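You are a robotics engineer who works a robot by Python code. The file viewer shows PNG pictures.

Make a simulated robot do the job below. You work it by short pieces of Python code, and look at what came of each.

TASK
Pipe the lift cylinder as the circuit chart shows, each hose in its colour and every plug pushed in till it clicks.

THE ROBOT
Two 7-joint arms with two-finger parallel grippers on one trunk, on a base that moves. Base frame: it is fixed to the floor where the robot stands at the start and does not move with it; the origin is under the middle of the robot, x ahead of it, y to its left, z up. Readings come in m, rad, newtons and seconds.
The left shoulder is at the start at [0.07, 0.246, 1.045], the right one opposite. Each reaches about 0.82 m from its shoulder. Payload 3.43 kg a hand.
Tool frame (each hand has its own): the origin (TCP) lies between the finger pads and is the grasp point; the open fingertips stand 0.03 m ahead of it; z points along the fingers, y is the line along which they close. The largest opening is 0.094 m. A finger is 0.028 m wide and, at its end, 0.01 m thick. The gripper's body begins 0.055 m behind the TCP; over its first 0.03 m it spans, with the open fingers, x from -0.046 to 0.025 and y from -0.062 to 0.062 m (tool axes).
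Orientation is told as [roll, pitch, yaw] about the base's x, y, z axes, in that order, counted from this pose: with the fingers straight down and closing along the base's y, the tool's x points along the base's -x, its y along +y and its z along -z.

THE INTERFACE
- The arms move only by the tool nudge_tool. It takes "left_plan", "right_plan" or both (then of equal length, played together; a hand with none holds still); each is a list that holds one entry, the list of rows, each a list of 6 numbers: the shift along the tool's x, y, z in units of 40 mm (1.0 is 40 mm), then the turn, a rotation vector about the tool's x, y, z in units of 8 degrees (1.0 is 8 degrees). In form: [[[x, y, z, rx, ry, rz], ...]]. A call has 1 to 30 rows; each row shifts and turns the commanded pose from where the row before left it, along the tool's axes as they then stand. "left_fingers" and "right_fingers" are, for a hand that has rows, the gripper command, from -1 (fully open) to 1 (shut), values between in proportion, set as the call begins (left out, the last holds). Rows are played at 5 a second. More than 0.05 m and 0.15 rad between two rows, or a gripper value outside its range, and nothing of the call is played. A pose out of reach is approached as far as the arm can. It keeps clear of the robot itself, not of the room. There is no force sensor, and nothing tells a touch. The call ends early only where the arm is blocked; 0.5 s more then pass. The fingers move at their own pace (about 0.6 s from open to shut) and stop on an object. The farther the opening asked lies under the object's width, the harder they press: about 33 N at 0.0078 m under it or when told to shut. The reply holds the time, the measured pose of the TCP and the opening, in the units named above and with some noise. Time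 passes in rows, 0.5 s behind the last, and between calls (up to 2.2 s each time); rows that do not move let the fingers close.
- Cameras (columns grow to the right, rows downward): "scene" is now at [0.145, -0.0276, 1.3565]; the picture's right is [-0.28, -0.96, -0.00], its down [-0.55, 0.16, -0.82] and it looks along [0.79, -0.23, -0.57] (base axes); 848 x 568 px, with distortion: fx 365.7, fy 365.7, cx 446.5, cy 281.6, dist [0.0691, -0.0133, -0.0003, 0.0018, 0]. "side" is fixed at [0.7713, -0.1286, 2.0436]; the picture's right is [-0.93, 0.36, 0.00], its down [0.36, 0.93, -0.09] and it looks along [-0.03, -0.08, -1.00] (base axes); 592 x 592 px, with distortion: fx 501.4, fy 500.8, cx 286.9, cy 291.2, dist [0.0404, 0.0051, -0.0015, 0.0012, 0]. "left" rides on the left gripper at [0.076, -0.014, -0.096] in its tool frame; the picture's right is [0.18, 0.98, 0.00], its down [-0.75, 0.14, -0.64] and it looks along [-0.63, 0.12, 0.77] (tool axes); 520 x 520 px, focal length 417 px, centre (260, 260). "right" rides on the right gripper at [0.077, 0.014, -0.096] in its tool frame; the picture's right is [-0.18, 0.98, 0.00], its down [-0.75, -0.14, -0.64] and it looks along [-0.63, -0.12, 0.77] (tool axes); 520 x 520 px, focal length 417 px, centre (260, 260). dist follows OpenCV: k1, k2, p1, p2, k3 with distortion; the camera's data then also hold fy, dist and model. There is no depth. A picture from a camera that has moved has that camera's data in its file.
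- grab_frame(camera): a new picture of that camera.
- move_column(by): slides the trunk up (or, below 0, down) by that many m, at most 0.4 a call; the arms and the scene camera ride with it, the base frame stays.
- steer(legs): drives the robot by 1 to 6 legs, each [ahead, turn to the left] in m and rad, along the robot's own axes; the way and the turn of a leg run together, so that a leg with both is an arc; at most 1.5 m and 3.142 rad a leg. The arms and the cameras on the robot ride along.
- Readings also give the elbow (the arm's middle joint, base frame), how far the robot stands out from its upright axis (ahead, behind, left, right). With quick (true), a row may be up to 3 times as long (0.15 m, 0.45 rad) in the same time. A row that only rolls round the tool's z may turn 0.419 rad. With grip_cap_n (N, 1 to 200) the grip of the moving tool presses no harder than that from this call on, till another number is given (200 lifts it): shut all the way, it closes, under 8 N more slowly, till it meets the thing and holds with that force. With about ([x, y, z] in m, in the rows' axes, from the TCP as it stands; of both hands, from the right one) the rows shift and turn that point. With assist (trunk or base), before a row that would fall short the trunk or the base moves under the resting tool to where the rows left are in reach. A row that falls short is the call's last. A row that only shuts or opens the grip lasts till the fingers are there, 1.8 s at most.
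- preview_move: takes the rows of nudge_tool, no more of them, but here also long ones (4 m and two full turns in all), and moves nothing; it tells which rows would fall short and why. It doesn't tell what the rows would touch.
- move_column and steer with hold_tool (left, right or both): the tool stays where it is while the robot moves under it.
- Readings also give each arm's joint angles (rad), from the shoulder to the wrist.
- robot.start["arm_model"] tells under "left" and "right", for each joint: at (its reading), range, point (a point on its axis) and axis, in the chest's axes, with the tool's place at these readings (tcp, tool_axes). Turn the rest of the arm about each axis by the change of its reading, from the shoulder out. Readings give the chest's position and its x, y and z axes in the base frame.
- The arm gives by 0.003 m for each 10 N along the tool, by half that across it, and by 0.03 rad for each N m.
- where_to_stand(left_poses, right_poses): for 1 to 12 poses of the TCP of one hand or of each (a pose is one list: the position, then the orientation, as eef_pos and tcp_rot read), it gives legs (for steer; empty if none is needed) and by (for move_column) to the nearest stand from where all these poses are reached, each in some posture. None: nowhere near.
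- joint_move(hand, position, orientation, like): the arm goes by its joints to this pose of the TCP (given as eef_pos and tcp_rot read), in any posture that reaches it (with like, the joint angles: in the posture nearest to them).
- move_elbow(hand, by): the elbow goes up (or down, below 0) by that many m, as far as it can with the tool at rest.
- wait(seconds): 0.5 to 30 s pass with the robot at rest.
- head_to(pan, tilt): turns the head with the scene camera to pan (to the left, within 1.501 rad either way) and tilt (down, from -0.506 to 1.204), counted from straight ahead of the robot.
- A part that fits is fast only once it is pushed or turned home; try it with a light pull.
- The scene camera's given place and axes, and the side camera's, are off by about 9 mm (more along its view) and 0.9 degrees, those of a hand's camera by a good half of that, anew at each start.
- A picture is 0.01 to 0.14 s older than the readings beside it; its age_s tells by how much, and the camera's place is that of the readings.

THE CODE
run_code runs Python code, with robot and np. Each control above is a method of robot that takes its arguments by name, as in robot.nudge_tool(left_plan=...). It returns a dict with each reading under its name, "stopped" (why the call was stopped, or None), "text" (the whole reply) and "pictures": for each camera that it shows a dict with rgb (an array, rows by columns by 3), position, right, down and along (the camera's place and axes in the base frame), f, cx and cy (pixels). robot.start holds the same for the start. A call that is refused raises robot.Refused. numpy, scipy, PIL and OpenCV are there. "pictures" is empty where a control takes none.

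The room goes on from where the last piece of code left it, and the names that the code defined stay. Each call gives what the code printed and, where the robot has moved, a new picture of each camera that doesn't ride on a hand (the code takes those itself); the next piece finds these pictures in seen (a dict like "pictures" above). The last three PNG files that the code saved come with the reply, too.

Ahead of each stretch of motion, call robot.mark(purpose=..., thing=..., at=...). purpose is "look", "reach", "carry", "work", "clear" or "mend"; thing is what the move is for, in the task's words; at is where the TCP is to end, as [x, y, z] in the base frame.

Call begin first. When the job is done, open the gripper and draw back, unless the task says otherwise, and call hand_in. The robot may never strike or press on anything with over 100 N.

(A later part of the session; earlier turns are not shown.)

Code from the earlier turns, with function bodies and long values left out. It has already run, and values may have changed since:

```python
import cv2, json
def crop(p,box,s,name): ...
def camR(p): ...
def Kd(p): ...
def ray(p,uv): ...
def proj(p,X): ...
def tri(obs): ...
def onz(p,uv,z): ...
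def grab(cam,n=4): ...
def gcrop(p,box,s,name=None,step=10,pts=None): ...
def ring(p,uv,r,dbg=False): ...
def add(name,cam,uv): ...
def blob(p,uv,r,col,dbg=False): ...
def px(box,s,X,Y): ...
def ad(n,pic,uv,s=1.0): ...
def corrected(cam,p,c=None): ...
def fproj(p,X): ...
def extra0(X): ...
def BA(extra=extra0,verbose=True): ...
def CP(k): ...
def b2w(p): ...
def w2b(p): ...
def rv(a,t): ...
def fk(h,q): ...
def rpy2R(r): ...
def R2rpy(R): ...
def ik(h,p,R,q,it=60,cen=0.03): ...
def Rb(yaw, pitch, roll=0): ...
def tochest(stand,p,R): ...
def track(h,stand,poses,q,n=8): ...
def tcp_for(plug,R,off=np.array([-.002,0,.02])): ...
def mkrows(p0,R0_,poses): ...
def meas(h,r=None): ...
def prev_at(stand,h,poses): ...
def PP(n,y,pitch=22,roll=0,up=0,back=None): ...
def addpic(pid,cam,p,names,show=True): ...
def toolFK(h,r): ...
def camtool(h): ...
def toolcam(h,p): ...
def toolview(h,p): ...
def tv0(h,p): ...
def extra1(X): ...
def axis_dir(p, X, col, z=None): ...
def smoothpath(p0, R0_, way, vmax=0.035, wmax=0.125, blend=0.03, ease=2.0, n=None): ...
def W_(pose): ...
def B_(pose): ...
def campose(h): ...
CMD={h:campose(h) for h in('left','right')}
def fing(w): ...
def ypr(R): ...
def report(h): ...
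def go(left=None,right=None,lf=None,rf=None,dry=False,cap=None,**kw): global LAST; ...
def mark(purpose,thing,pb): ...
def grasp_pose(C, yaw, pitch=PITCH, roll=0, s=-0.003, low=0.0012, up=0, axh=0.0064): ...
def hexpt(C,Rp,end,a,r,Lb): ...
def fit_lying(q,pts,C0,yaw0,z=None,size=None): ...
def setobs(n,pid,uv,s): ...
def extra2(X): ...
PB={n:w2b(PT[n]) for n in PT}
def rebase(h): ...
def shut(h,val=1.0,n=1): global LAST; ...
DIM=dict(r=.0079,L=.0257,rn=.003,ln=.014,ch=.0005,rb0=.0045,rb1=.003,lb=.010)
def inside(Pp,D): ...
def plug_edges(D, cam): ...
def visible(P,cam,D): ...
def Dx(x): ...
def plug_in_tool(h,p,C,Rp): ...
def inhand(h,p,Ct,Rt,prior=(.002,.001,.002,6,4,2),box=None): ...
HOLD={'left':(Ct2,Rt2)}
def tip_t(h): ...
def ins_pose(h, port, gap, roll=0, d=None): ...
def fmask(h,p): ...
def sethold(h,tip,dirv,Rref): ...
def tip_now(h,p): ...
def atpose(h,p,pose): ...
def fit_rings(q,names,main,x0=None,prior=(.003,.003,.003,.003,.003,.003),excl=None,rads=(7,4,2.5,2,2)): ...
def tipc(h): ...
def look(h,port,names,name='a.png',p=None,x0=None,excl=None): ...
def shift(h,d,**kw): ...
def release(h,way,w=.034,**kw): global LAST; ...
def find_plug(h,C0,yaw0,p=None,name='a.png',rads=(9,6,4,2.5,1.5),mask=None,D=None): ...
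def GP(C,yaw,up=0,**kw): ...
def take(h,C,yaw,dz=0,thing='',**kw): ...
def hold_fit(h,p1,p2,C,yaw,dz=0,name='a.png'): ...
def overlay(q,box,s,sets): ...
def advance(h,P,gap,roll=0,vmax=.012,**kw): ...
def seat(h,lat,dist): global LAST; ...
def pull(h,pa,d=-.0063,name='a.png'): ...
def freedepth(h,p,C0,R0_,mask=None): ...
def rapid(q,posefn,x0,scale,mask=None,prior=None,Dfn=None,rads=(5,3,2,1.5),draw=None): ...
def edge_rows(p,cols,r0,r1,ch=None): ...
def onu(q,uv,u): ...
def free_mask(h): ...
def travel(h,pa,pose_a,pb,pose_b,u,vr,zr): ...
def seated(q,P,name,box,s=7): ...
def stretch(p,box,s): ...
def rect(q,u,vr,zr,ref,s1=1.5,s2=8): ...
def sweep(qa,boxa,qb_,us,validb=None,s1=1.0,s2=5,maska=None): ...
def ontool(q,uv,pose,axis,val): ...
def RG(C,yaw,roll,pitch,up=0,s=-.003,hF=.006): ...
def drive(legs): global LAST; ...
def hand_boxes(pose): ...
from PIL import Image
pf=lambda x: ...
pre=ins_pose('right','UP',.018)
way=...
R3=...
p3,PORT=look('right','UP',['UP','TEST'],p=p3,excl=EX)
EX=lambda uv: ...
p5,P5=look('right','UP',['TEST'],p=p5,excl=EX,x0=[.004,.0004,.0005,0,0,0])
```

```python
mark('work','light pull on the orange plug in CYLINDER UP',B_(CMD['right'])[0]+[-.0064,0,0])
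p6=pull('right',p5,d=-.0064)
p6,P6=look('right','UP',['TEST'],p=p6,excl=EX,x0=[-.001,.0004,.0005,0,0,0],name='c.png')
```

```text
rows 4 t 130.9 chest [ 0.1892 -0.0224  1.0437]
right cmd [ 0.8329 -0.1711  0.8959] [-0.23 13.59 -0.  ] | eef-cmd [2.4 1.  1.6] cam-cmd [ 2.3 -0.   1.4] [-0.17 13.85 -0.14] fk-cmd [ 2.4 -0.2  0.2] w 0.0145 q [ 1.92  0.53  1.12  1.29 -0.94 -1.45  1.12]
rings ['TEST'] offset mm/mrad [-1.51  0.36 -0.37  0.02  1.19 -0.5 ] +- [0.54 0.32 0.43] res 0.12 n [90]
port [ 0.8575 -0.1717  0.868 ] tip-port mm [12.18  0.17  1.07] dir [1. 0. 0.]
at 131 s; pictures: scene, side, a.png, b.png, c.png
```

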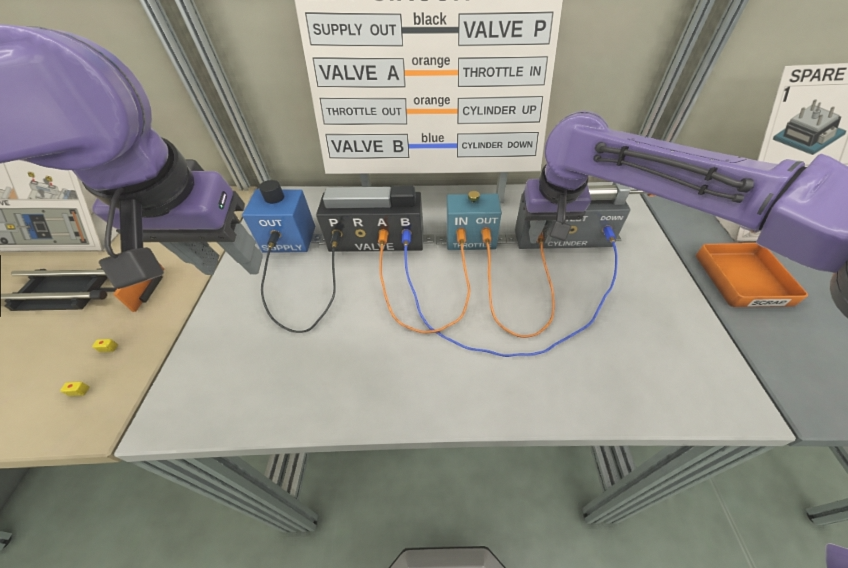

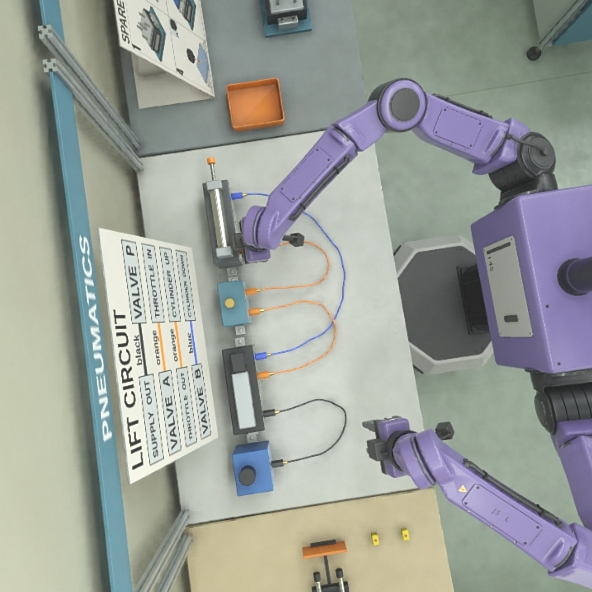

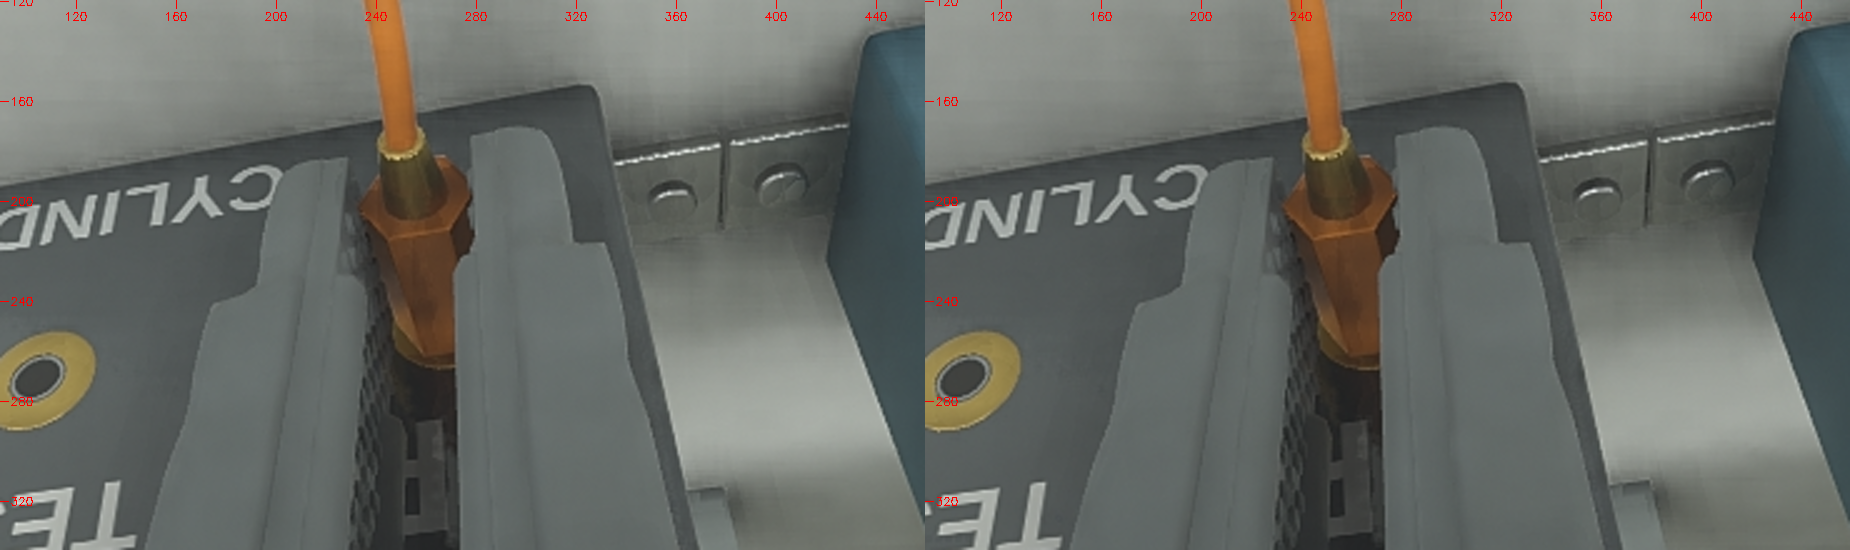

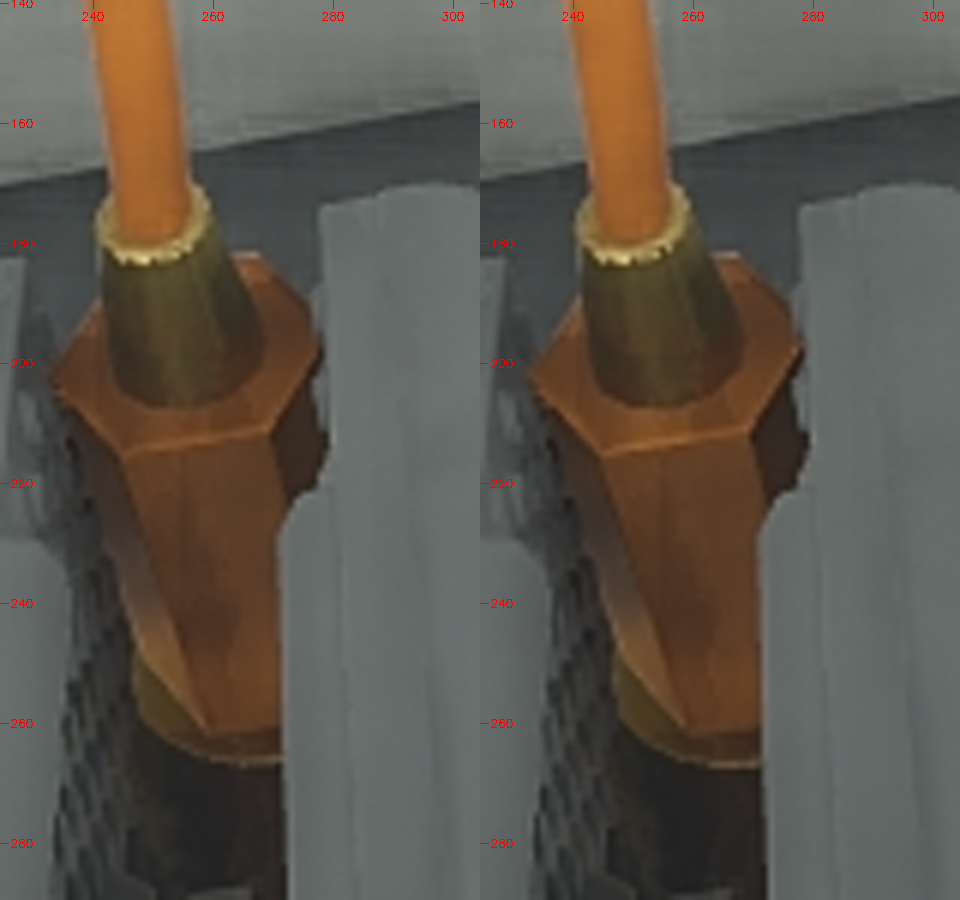

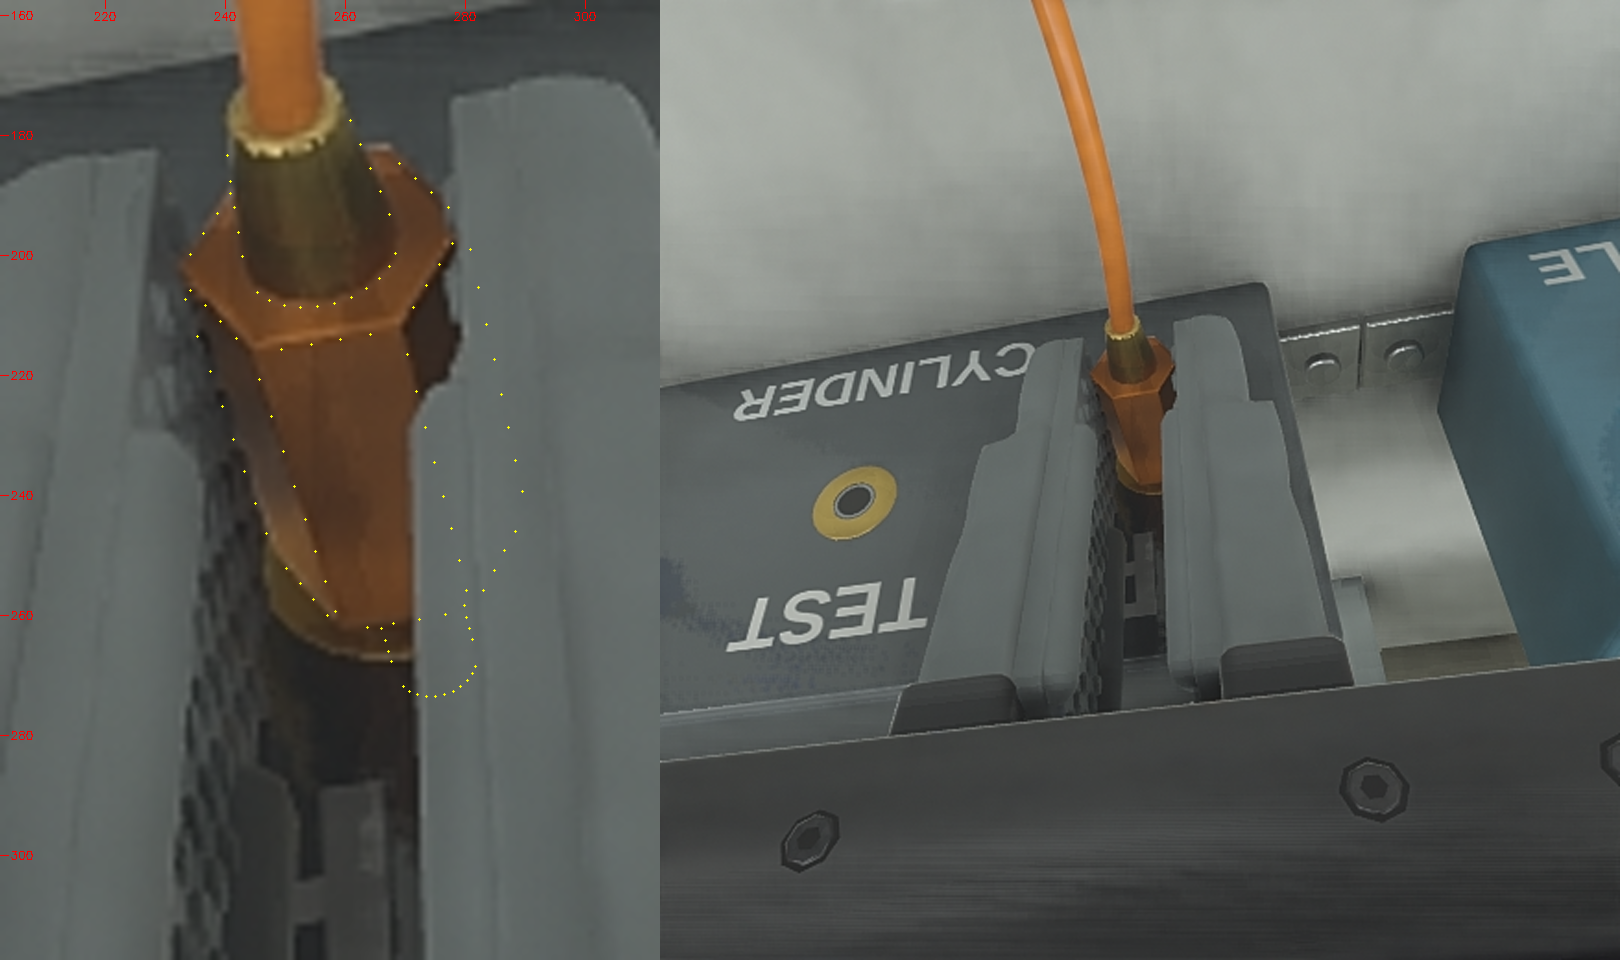

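```python
c=B_(CMD['right']); end=(np.array([0.66,-0.26,1.04]),Rb(0,14,0))
mark('clear','orange plug in CYLINDER UP',end[0])
release('right',[(c[0]+[-.012,0,.05],c[1]),end],w=.05,ease=1.5)
ps=grab('scene'); pr=grab('right'); pl=grab('left'); pd=grab('side')
Image.fromarray(cv2.resize(ps['rgb'][0:380,220:680],None,fx=3.5,fy=3.5,interpolation=cv2.INTER_CUBIC)).save('a.png')
Image.fromarray(np.hstack([cv2.resize(np.ascontiguousarray(p['rgb'][::-1,::-1]),(900,900),interpolation=cv2.INTER_CUBIC) for p in(pl,pr)])).save('b.png')
Image.fromarray(np.hstack([cv2.resize(p['rgb'],(888,888),interpolation=cv2.INTER_CUBIC) for p in(robot.start['pictures']['side'],pd)])).save('c.png')
```

```text
rows 10 t 133.6
right cmd [ 0.66 -0.26  1.04] [-0. 14.  0.] | eef-cmd [ 0.3  0.5 -0.9] cam-cmd [-0.3  2.  -0.6] [-0.06 14.19  0.19] fk-cmd [-2.4  1.7  0.3] w 0.0507 q [ 2.45  1.1   1.09  1.96 -0.68 -1.89  1.39]
at 134 s; pictures: scene, side, a.png, b.png, c.png
```

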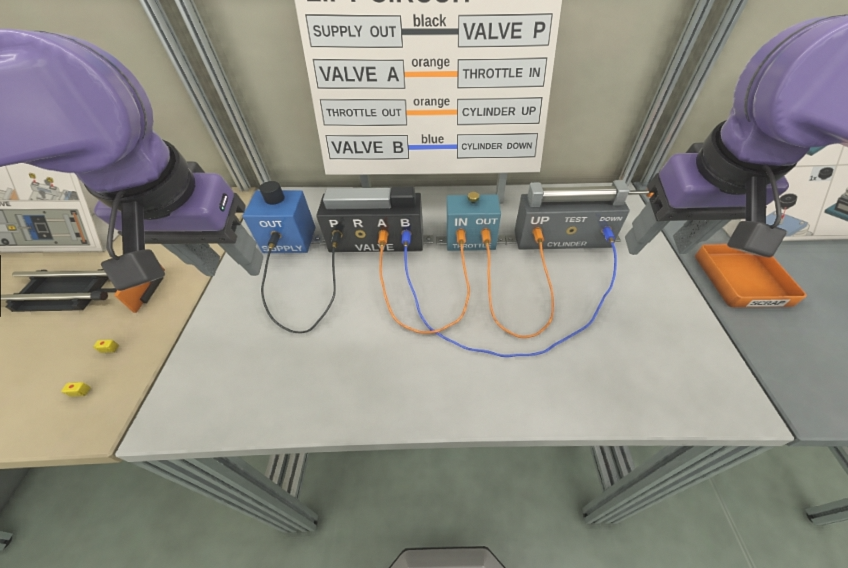

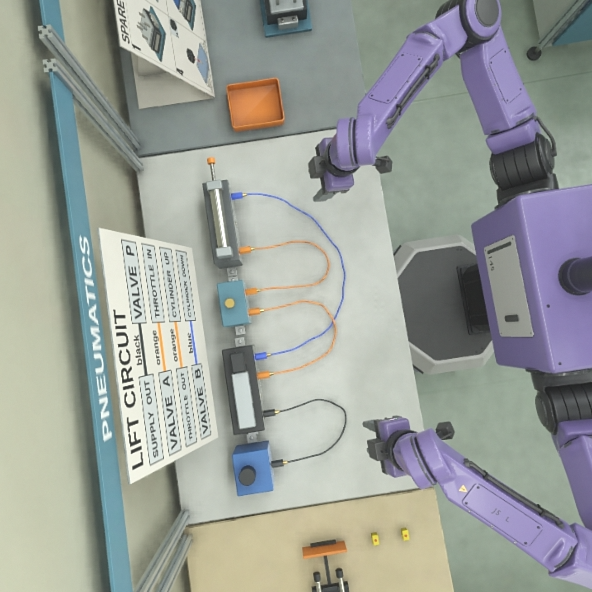

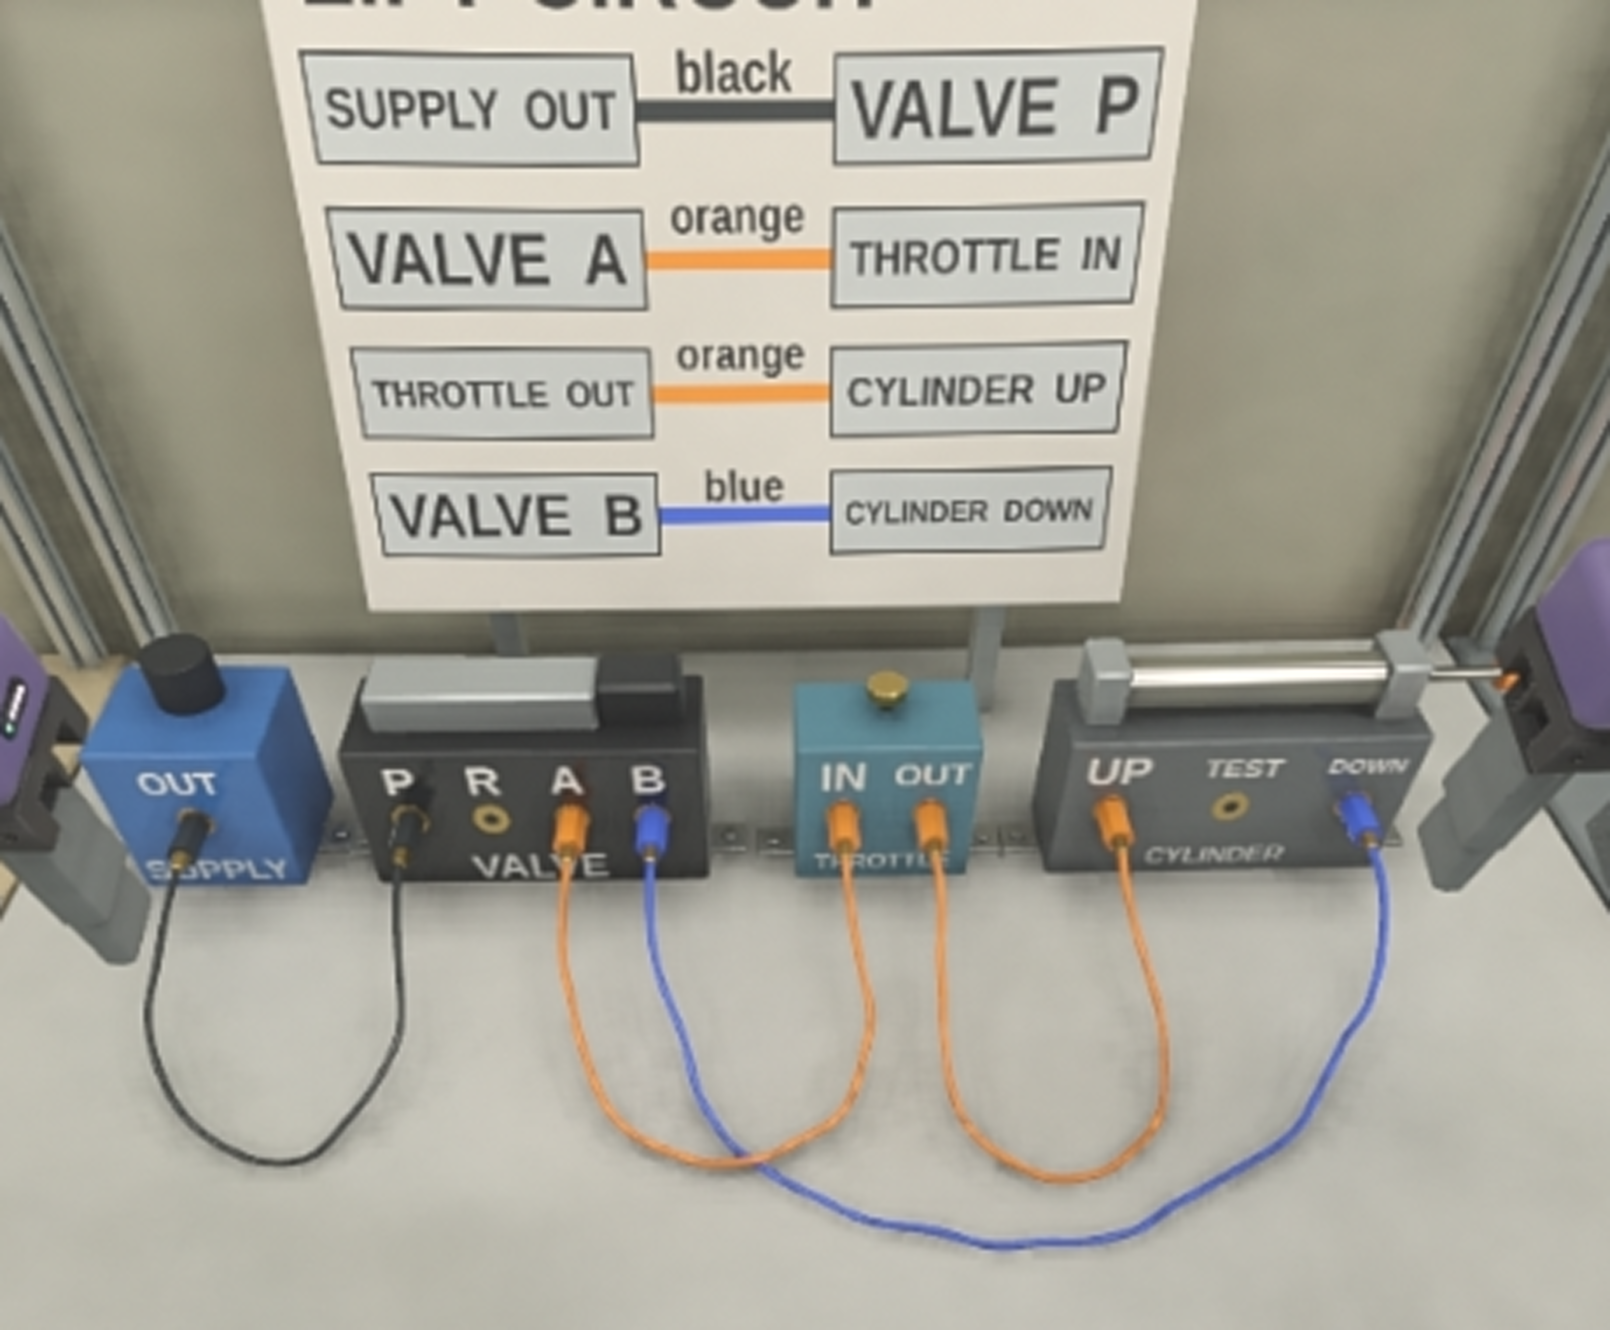

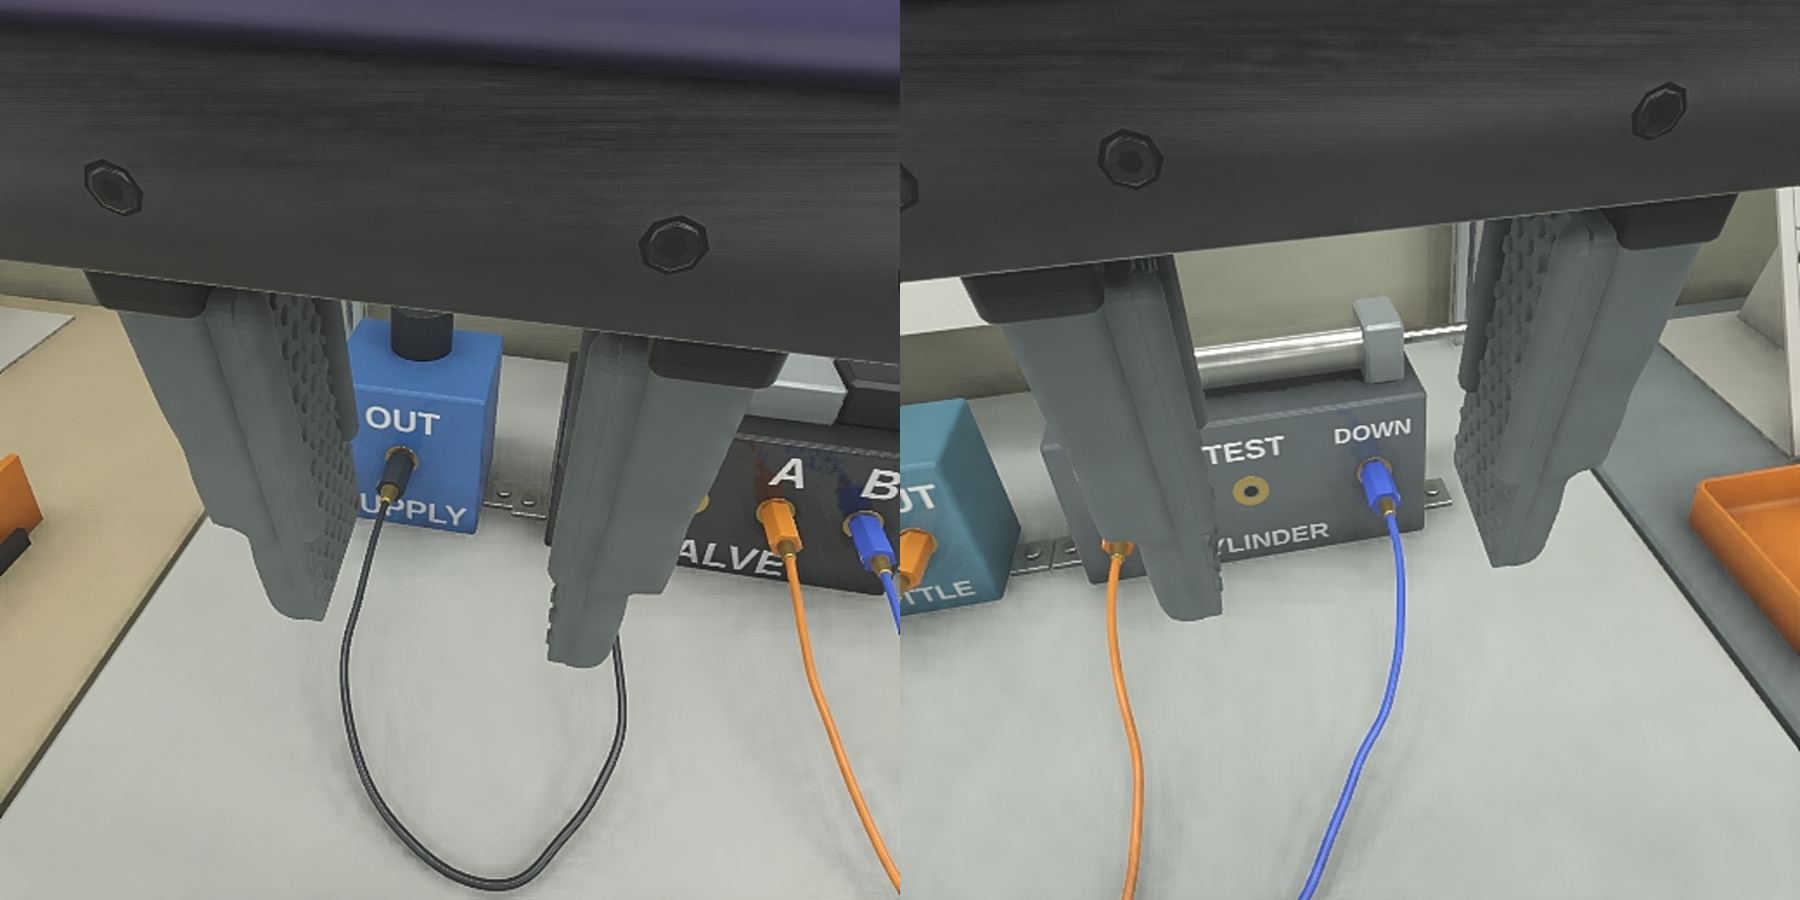

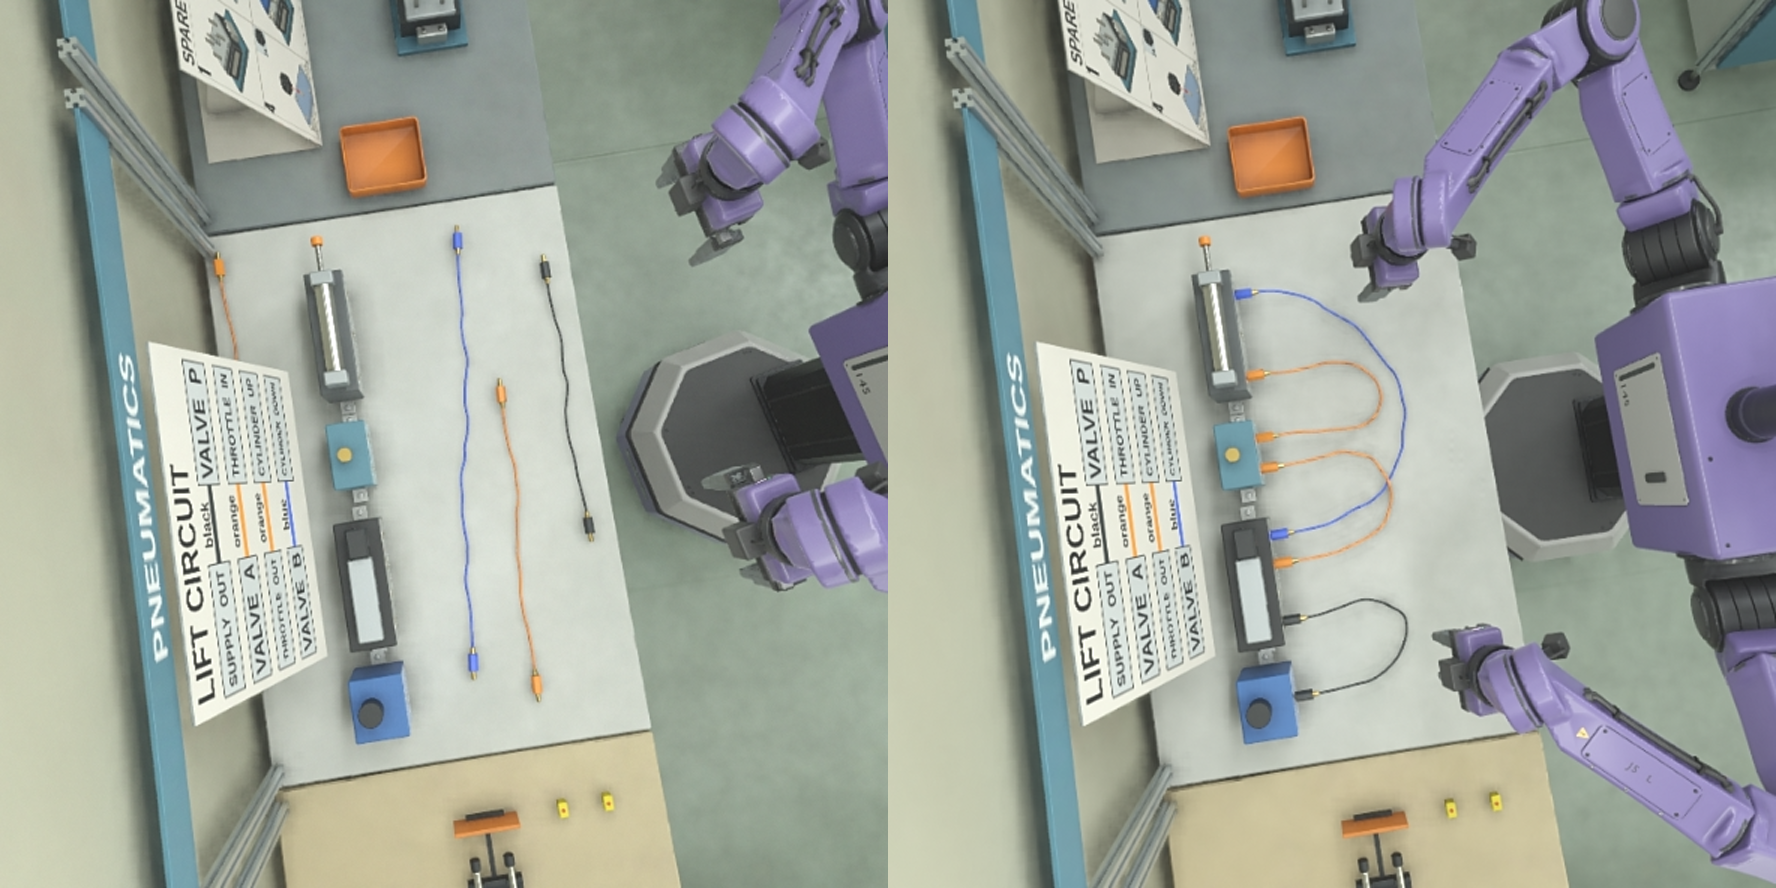

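```python
qd=corrected('side',pd); ims=[]
for nme,col in[('S','black'),('P','black'),('A','orange'),('B','blue'),('IN','orange'),('OUT','orange'),('UP','orange'),('DOWN','blue')]:
    Xc=b2w(PB[nme]+[-.0125,0,0]); ims.append(axis_dir(qd,Xc,0)[40:280,70:250])
    if col!='black':
        uv=blob(qd,proj(qd,Xc),8,col); print(nme,'centre - seated centre, mm',np.round((w2b(onz(qd,uv,.8684))-w2b(Xc))[:2]*1e3,1))
Image.fromarray(np.hstack(ims)).save('a.png')
```

```text
A centre - seated centre, mm [-0.6 -0. ]
B centre - seated centre, mm [ 0.1 -0. ]
IN centre - seated centre, mm [-1.2 -0.1]
OUT centre - seated centre, mm [-1.1 -0.2]
UP centre - seated centre, mm [-1.3 -0. ]
DOWN centre - seated centre, mm [-0.4  0.5]
at 134 s; pictures: a.png
```

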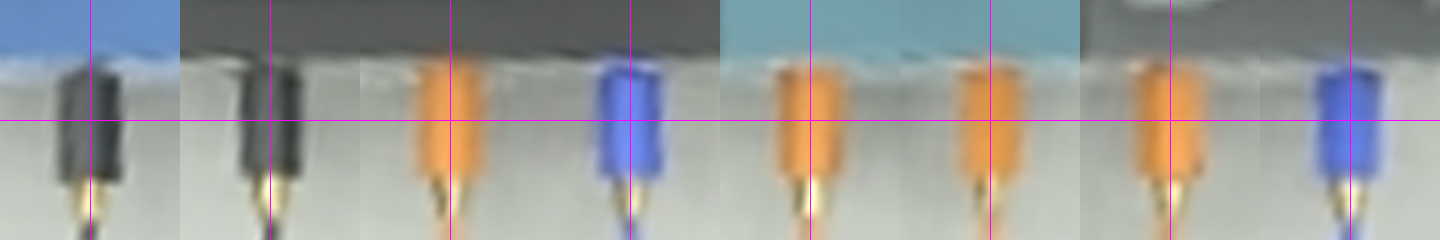

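Request:
hand_in()

```text
Handed in.
```

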